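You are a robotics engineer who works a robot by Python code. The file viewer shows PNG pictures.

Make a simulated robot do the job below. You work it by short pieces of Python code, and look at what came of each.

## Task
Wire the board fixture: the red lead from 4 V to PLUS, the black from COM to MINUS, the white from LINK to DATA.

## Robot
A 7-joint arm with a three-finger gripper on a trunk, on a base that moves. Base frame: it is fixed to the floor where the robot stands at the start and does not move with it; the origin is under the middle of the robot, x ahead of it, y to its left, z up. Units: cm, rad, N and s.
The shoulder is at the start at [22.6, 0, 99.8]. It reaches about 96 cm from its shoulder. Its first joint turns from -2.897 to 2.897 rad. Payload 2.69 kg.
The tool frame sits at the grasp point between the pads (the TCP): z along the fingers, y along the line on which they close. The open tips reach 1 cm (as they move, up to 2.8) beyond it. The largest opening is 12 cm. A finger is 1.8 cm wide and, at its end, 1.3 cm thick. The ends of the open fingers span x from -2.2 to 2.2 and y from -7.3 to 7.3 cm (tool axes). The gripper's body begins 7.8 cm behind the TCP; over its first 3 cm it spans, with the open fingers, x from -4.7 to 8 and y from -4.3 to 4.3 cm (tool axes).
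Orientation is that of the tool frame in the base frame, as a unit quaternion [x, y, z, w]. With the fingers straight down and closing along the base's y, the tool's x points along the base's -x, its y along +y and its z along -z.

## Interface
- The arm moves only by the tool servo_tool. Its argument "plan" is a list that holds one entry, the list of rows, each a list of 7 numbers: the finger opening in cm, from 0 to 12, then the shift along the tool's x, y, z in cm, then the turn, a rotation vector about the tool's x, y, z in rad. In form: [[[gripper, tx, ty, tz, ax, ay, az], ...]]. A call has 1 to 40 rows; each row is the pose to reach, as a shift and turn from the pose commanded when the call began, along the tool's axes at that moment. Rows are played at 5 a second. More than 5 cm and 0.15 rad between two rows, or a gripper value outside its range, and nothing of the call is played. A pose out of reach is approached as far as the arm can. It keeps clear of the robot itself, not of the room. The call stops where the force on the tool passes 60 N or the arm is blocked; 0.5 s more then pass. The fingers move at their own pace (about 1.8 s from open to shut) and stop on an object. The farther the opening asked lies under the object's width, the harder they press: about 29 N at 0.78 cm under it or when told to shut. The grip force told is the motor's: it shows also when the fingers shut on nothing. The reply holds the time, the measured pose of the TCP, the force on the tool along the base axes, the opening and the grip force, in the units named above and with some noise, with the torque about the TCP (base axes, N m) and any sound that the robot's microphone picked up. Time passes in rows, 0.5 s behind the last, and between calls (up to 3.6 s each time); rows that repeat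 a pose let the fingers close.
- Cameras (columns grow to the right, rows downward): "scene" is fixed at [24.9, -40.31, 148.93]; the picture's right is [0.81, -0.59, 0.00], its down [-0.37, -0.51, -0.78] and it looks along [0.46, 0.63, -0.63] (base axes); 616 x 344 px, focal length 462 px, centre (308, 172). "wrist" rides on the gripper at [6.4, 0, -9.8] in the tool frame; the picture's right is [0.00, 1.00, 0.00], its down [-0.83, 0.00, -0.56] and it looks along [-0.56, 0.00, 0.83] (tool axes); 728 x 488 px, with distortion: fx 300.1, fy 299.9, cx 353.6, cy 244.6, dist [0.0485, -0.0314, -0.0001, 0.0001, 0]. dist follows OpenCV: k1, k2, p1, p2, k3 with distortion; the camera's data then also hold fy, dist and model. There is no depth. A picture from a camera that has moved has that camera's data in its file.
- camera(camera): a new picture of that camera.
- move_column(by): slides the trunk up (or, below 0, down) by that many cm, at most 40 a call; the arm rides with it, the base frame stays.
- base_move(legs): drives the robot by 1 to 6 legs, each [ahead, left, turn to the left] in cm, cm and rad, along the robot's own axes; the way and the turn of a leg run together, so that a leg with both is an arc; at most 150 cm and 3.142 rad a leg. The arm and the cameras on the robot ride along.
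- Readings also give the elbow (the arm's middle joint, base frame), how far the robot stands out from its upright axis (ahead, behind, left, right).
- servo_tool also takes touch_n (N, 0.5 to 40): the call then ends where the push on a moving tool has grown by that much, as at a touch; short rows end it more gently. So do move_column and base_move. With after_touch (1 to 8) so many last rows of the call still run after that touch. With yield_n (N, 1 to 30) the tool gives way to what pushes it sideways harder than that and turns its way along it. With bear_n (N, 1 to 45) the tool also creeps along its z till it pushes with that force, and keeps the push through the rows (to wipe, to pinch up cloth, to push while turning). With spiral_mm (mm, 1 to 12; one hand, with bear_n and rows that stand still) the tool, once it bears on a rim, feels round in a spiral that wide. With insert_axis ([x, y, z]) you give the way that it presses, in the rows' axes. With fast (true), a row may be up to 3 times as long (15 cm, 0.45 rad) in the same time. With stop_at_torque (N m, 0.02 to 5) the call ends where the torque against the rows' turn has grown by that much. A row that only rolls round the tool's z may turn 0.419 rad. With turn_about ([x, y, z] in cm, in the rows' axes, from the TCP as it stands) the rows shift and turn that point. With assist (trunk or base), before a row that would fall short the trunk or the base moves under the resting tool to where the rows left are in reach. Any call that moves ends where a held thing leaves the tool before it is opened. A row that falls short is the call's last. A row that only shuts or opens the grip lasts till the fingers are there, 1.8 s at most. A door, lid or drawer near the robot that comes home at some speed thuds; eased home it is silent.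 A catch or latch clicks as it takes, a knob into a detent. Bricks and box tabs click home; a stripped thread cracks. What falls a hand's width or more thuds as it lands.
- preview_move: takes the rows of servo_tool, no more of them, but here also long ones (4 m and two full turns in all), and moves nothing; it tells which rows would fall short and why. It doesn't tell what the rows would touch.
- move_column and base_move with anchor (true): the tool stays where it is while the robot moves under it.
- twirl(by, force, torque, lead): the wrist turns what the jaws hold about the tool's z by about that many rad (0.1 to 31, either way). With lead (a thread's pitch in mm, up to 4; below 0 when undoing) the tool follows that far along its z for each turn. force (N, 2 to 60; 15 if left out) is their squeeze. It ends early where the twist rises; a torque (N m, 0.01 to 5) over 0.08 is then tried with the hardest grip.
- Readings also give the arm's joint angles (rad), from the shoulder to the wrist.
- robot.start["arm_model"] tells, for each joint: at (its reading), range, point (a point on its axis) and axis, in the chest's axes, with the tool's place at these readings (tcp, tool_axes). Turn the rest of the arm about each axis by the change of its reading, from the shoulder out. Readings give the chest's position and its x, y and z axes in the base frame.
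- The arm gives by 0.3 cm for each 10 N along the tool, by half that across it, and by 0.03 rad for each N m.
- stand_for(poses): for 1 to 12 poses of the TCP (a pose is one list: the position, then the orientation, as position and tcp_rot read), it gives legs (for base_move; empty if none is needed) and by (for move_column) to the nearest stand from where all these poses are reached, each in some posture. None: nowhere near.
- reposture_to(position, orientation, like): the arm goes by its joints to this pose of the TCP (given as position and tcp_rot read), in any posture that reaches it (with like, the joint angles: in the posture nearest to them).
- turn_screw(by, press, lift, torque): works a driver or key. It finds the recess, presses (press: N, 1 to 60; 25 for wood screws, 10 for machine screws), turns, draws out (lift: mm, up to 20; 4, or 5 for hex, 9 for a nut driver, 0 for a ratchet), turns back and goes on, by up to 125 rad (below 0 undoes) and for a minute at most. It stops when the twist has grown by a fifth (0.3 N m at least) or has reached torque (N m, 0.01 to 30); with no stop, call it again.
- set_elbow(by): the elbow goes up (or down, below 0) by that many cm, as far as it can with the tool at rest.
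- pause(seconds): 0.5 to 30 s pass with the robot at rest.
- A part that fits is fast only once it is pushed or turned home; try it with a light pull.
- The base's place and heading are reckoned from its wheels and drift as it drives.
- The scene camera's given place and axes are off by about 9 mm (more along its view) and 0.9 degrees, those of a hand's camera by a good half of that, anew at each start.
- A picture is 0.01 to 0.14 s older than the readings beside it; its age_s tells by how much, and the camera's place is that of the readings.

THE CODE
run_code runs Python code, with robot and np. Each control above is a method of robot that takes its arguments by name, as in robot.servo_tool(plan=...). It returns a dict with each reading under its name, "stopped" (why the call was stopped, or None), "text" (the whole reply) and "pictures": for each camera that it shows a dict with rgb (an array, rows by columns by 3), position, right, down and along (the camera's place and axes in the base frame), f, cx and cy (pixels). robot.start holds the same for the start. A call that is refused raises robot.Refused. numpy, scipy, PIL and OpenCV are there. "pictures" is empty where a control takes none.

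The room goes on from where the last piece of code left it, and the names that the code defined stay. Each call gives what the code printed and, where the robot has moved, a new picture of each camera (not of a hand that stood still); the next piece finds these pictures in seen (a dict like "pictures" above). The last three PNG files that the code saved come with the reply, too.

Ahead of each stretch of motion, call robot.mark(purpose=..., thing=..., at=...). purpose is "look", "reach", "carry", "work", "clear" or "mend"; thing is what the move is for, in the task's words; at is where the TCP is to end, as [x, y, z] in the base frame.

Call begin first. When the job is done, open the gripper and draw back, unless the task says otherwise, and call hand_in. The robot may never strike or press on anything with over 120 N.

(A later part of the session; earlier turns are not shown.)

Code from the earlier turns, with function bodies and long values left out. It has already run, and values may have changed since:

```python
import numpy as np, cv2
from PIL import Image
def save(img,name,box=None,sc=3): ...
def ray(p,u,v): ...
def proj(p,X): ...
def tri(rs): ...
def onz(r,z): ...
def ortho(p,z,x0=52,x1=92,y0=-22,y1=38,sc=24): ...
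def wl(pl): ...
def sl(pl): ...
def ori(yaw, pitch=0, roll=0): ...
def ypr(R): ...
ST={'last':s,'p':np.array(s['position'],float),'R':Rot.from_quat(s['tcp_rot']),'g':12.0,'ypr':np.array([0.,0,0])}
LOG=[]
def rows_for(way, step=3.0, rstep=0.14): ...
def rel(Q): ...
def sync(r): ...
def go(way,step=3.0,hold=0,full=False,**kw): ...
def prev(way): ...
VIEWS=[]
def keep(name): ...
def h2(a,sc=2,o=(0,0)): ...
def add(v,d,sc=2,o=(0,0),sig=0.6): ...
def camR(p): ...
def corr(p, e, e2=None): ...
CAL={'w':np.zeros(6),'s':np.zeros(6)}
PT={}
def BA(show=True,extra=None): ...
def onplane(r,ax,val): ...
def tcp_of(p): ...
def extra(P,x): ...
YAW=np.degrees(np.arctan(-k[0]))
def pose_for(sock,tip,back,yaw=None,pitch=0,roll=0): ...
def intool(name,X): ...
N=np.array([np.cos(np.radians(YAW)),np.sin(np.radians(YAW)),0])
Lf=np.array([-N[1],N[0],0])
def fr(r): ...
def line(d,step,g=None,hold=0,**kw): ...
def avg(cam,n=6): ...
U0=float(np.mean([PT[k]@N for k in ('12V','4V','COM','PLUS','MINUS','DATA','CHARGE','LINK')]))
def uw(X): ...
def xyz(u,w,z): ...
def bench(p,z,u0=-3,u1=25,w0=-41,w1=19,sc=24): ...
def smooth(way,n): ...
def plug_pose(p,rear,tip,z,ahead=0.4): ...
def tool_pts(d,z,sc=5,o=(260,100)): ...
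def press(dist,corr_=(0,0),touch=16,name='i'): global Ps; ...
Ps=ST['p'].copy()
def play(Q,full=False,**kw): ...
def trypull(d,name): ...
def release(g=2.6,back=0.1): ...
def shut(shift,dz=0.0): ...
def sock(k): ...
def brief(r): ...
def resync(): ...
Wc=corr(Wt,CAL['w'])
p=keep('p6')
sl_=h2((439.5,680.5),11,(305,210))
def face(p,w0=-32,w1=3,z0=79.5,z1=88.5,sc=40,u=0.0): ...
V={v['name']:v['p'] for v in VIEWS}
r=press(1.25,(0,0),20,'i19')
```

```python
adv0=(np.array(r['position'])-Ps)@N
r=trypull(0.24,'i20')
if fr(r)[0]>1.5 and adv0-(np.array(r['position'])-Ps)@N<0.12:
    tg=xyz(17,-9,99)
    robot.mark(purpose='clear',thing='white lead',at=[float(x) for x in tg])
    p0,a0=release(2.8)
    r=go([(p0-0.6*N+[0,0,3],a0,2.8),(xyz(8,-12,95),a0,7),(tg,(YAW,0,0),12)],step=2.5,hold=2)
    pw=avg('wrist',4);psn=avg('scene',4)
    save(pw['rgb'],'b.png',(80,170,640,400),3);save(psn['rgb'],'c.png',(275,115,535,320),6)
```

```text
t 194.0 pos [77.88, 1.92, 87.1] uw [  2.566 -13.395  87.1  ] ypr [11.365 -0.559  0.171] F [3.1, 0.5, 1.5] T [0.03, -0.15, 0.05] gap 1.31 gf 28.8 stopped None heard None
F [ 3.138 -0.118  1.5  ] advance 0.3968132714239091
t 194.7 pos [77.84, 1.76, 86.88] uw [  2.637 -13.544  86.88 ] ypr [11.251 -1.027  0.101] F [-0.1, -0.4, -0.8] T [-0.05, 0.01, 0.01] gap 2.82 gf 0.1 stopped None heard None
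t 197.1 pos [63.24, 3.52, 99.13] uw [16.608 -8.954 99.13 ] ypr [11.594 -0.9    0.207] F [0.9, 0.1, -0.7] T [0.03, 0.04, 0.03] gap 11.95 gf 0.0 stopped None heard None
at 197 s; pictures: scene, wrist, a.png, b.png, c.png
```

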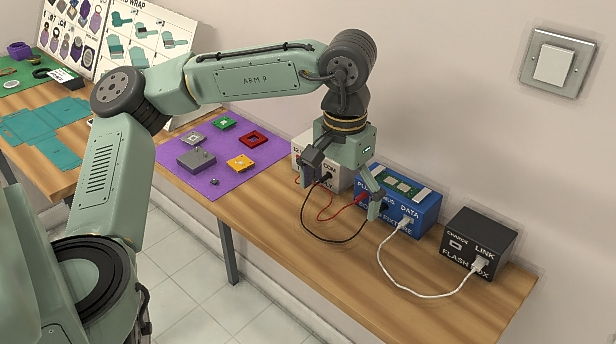

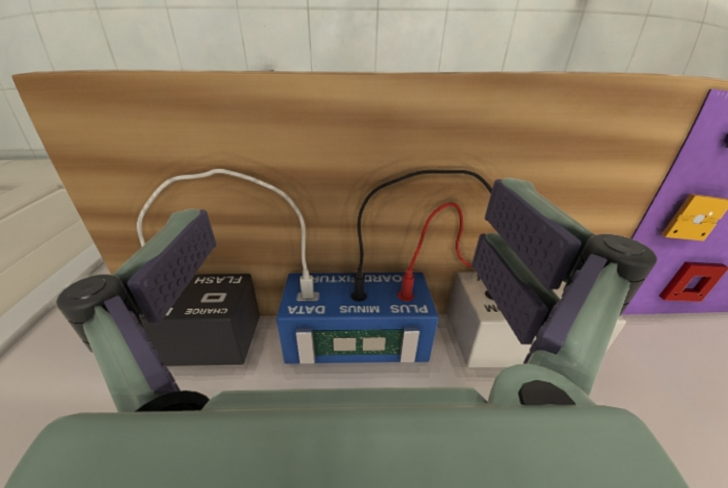

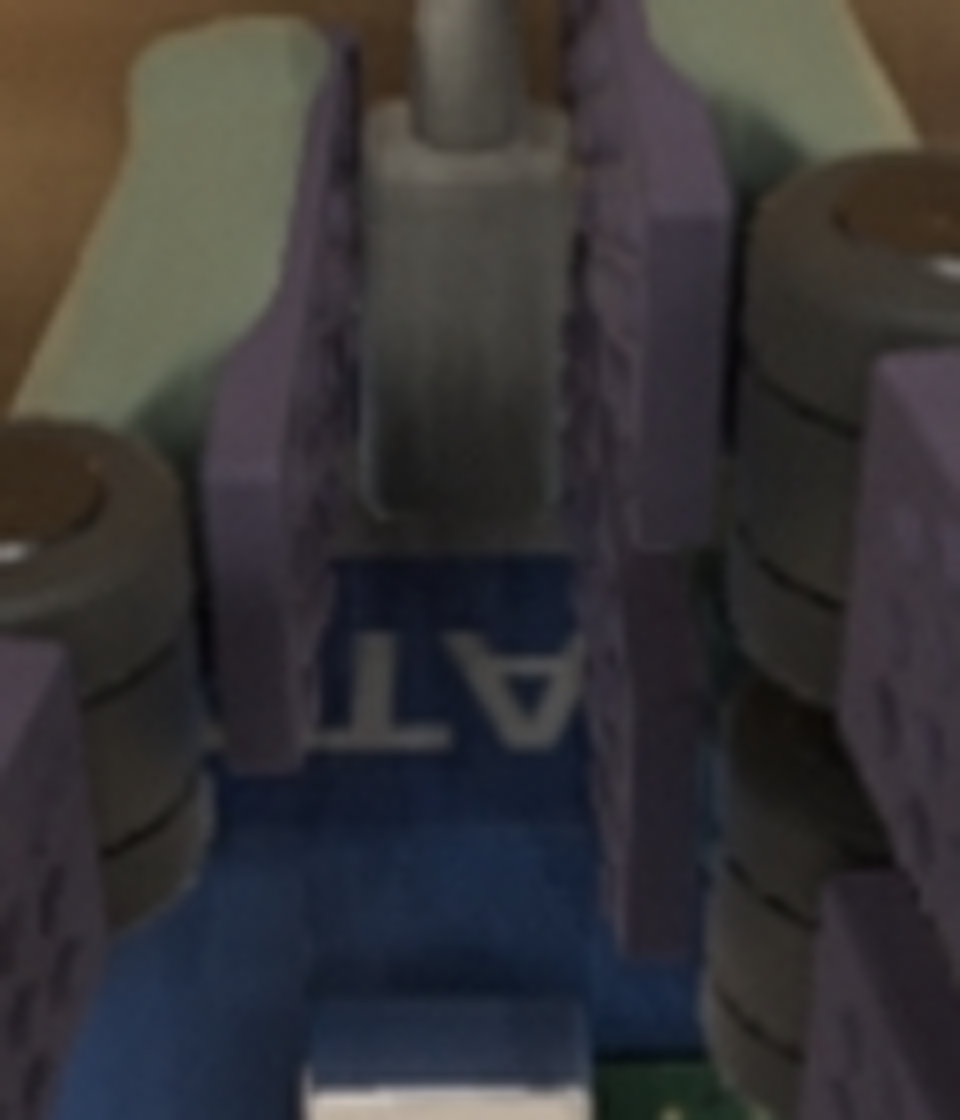

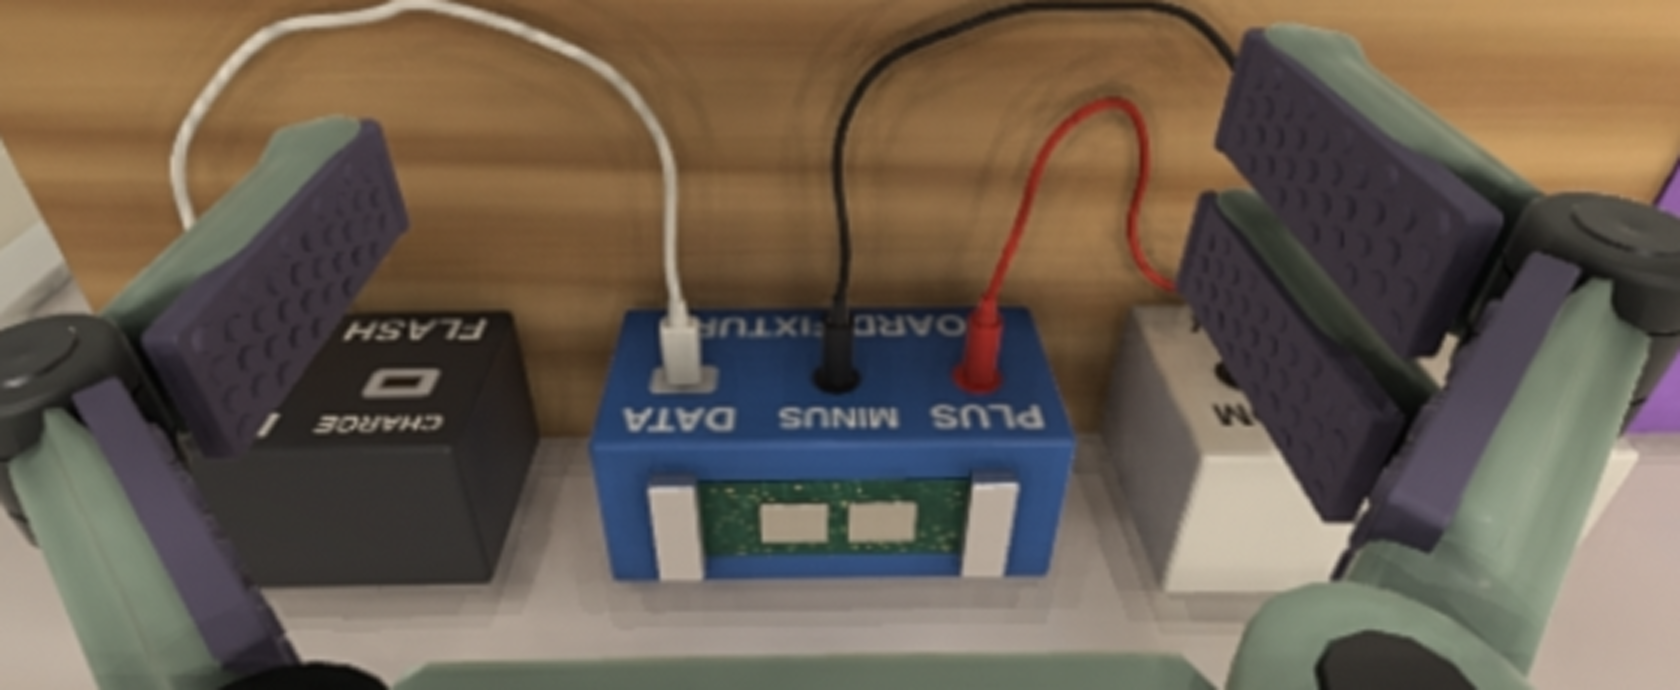

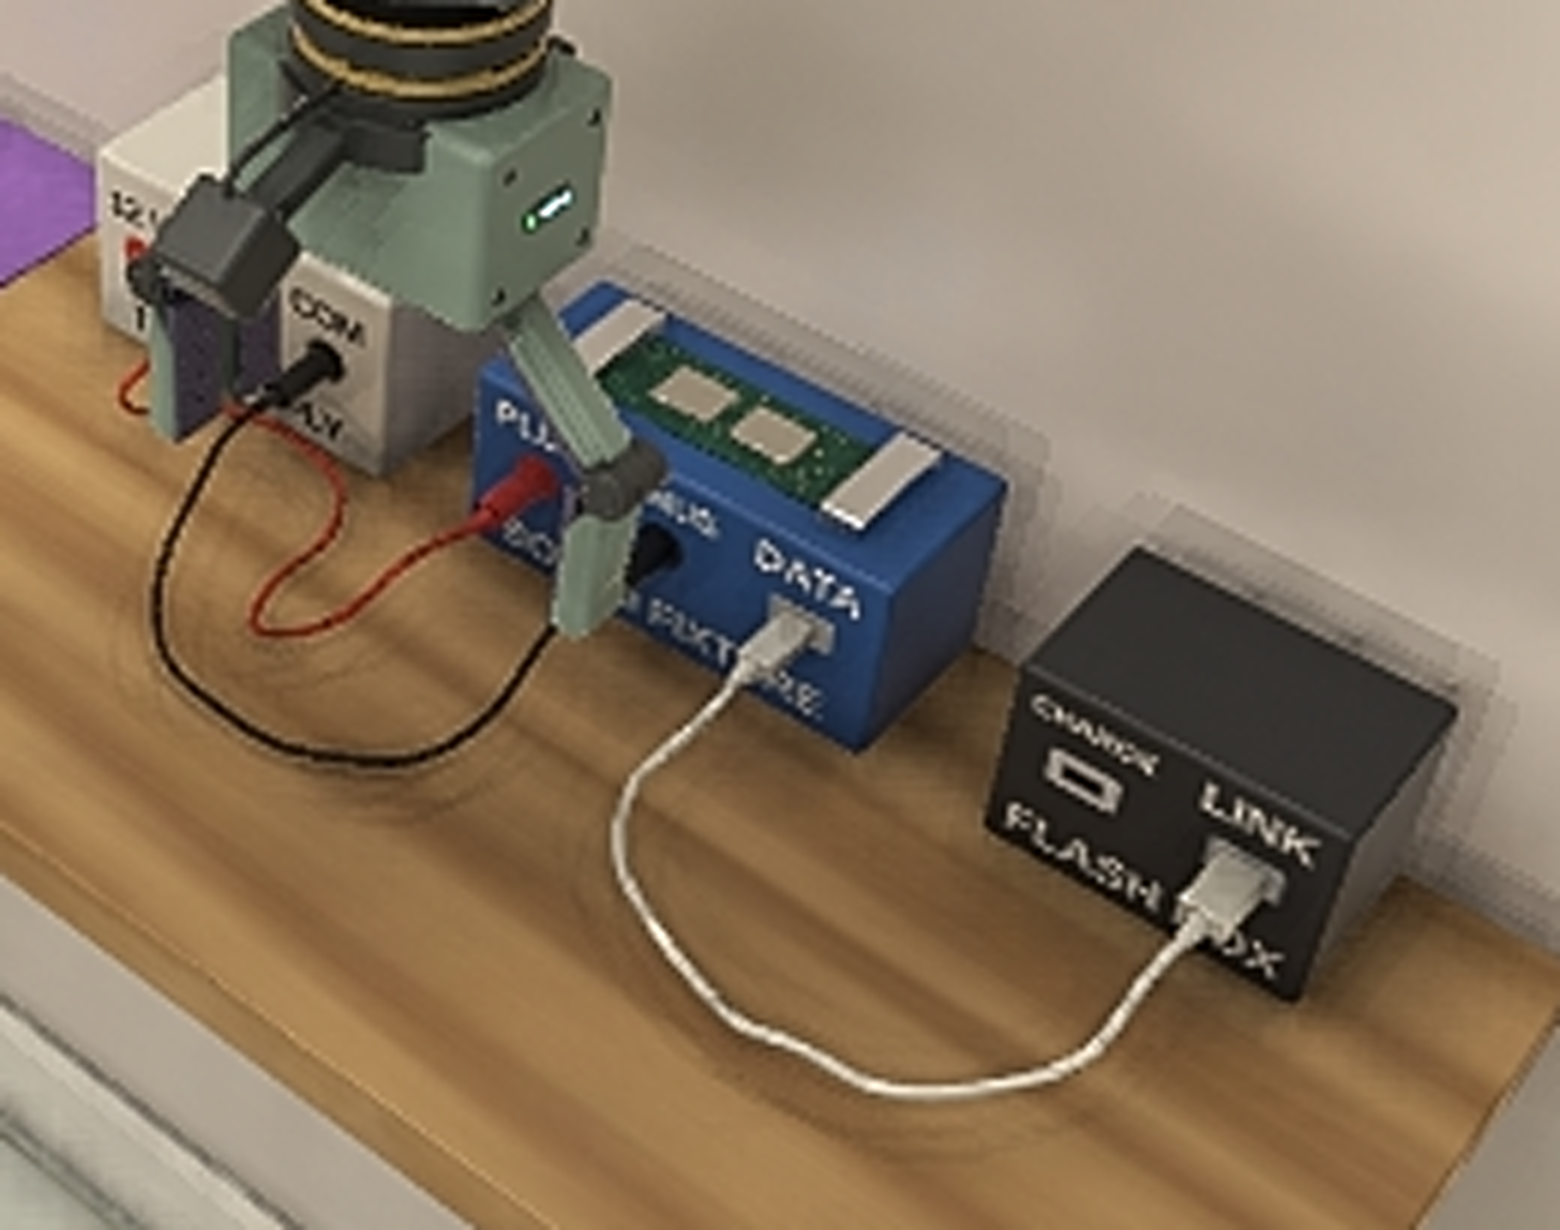

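```python
V={v['name']:v['p'] for v in VIEWS}
save(V['i12']['rgb'],'a.png',(100,170,560,300),3)
save(V['i14']['rgb'],'b.png',(420,170,728,300),4)
print([(r_['t'],r_['heard']) for r_ in LOG if r_.get('heard')]);print(max(np.linalg.norm(r_['force']) for r_ in LOG))
```

```text
[(24.4, 'snap'), (109.0, 'snap'), (130.0, 'snap'), (145.4, 'snap'), (177.8, 'snap'), (193.2, 'snap')]
19.25850461484484
at 197 s; pictures: a.png, b.png
```

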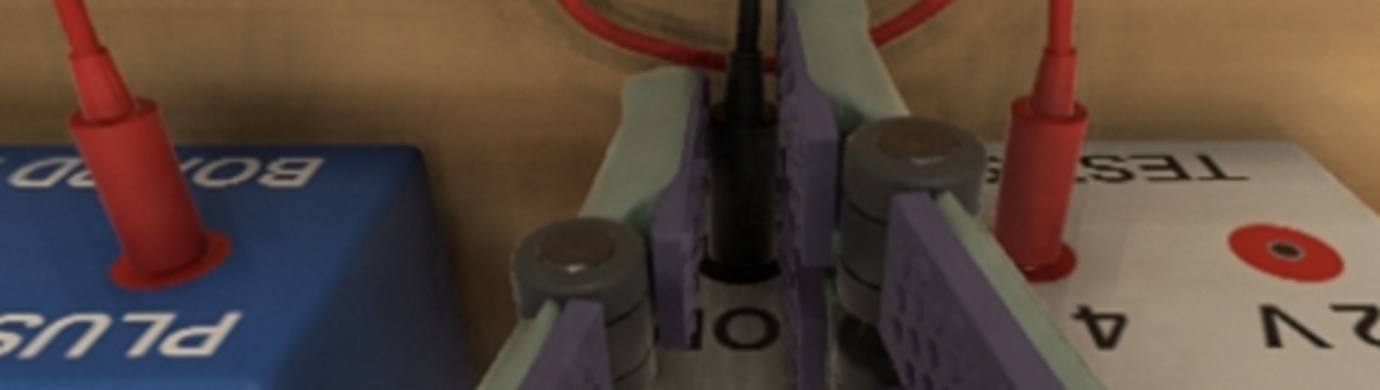

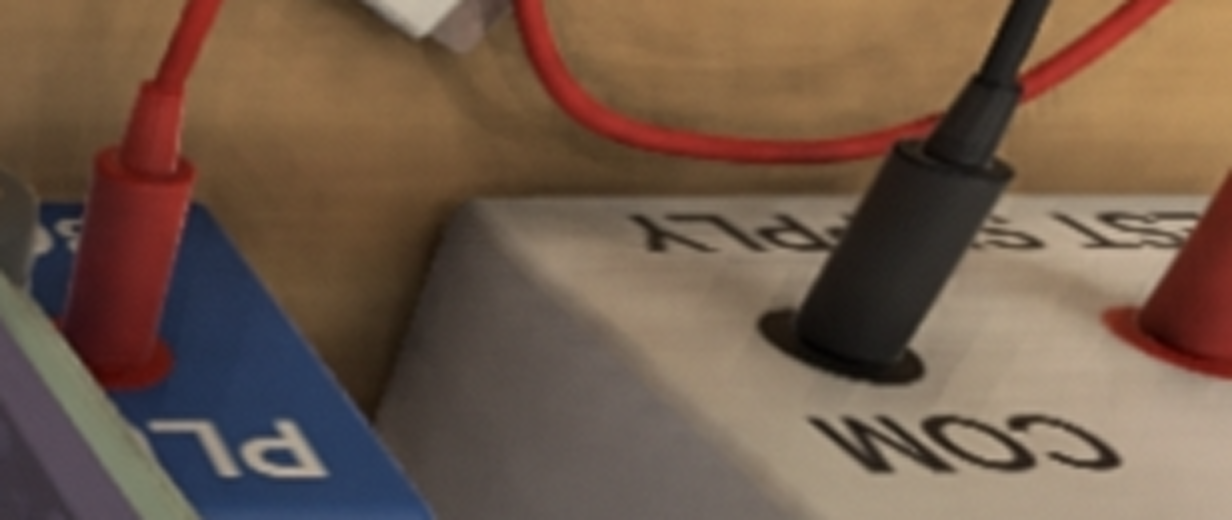

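Request:
hand_in()

```text
Handed in.
```

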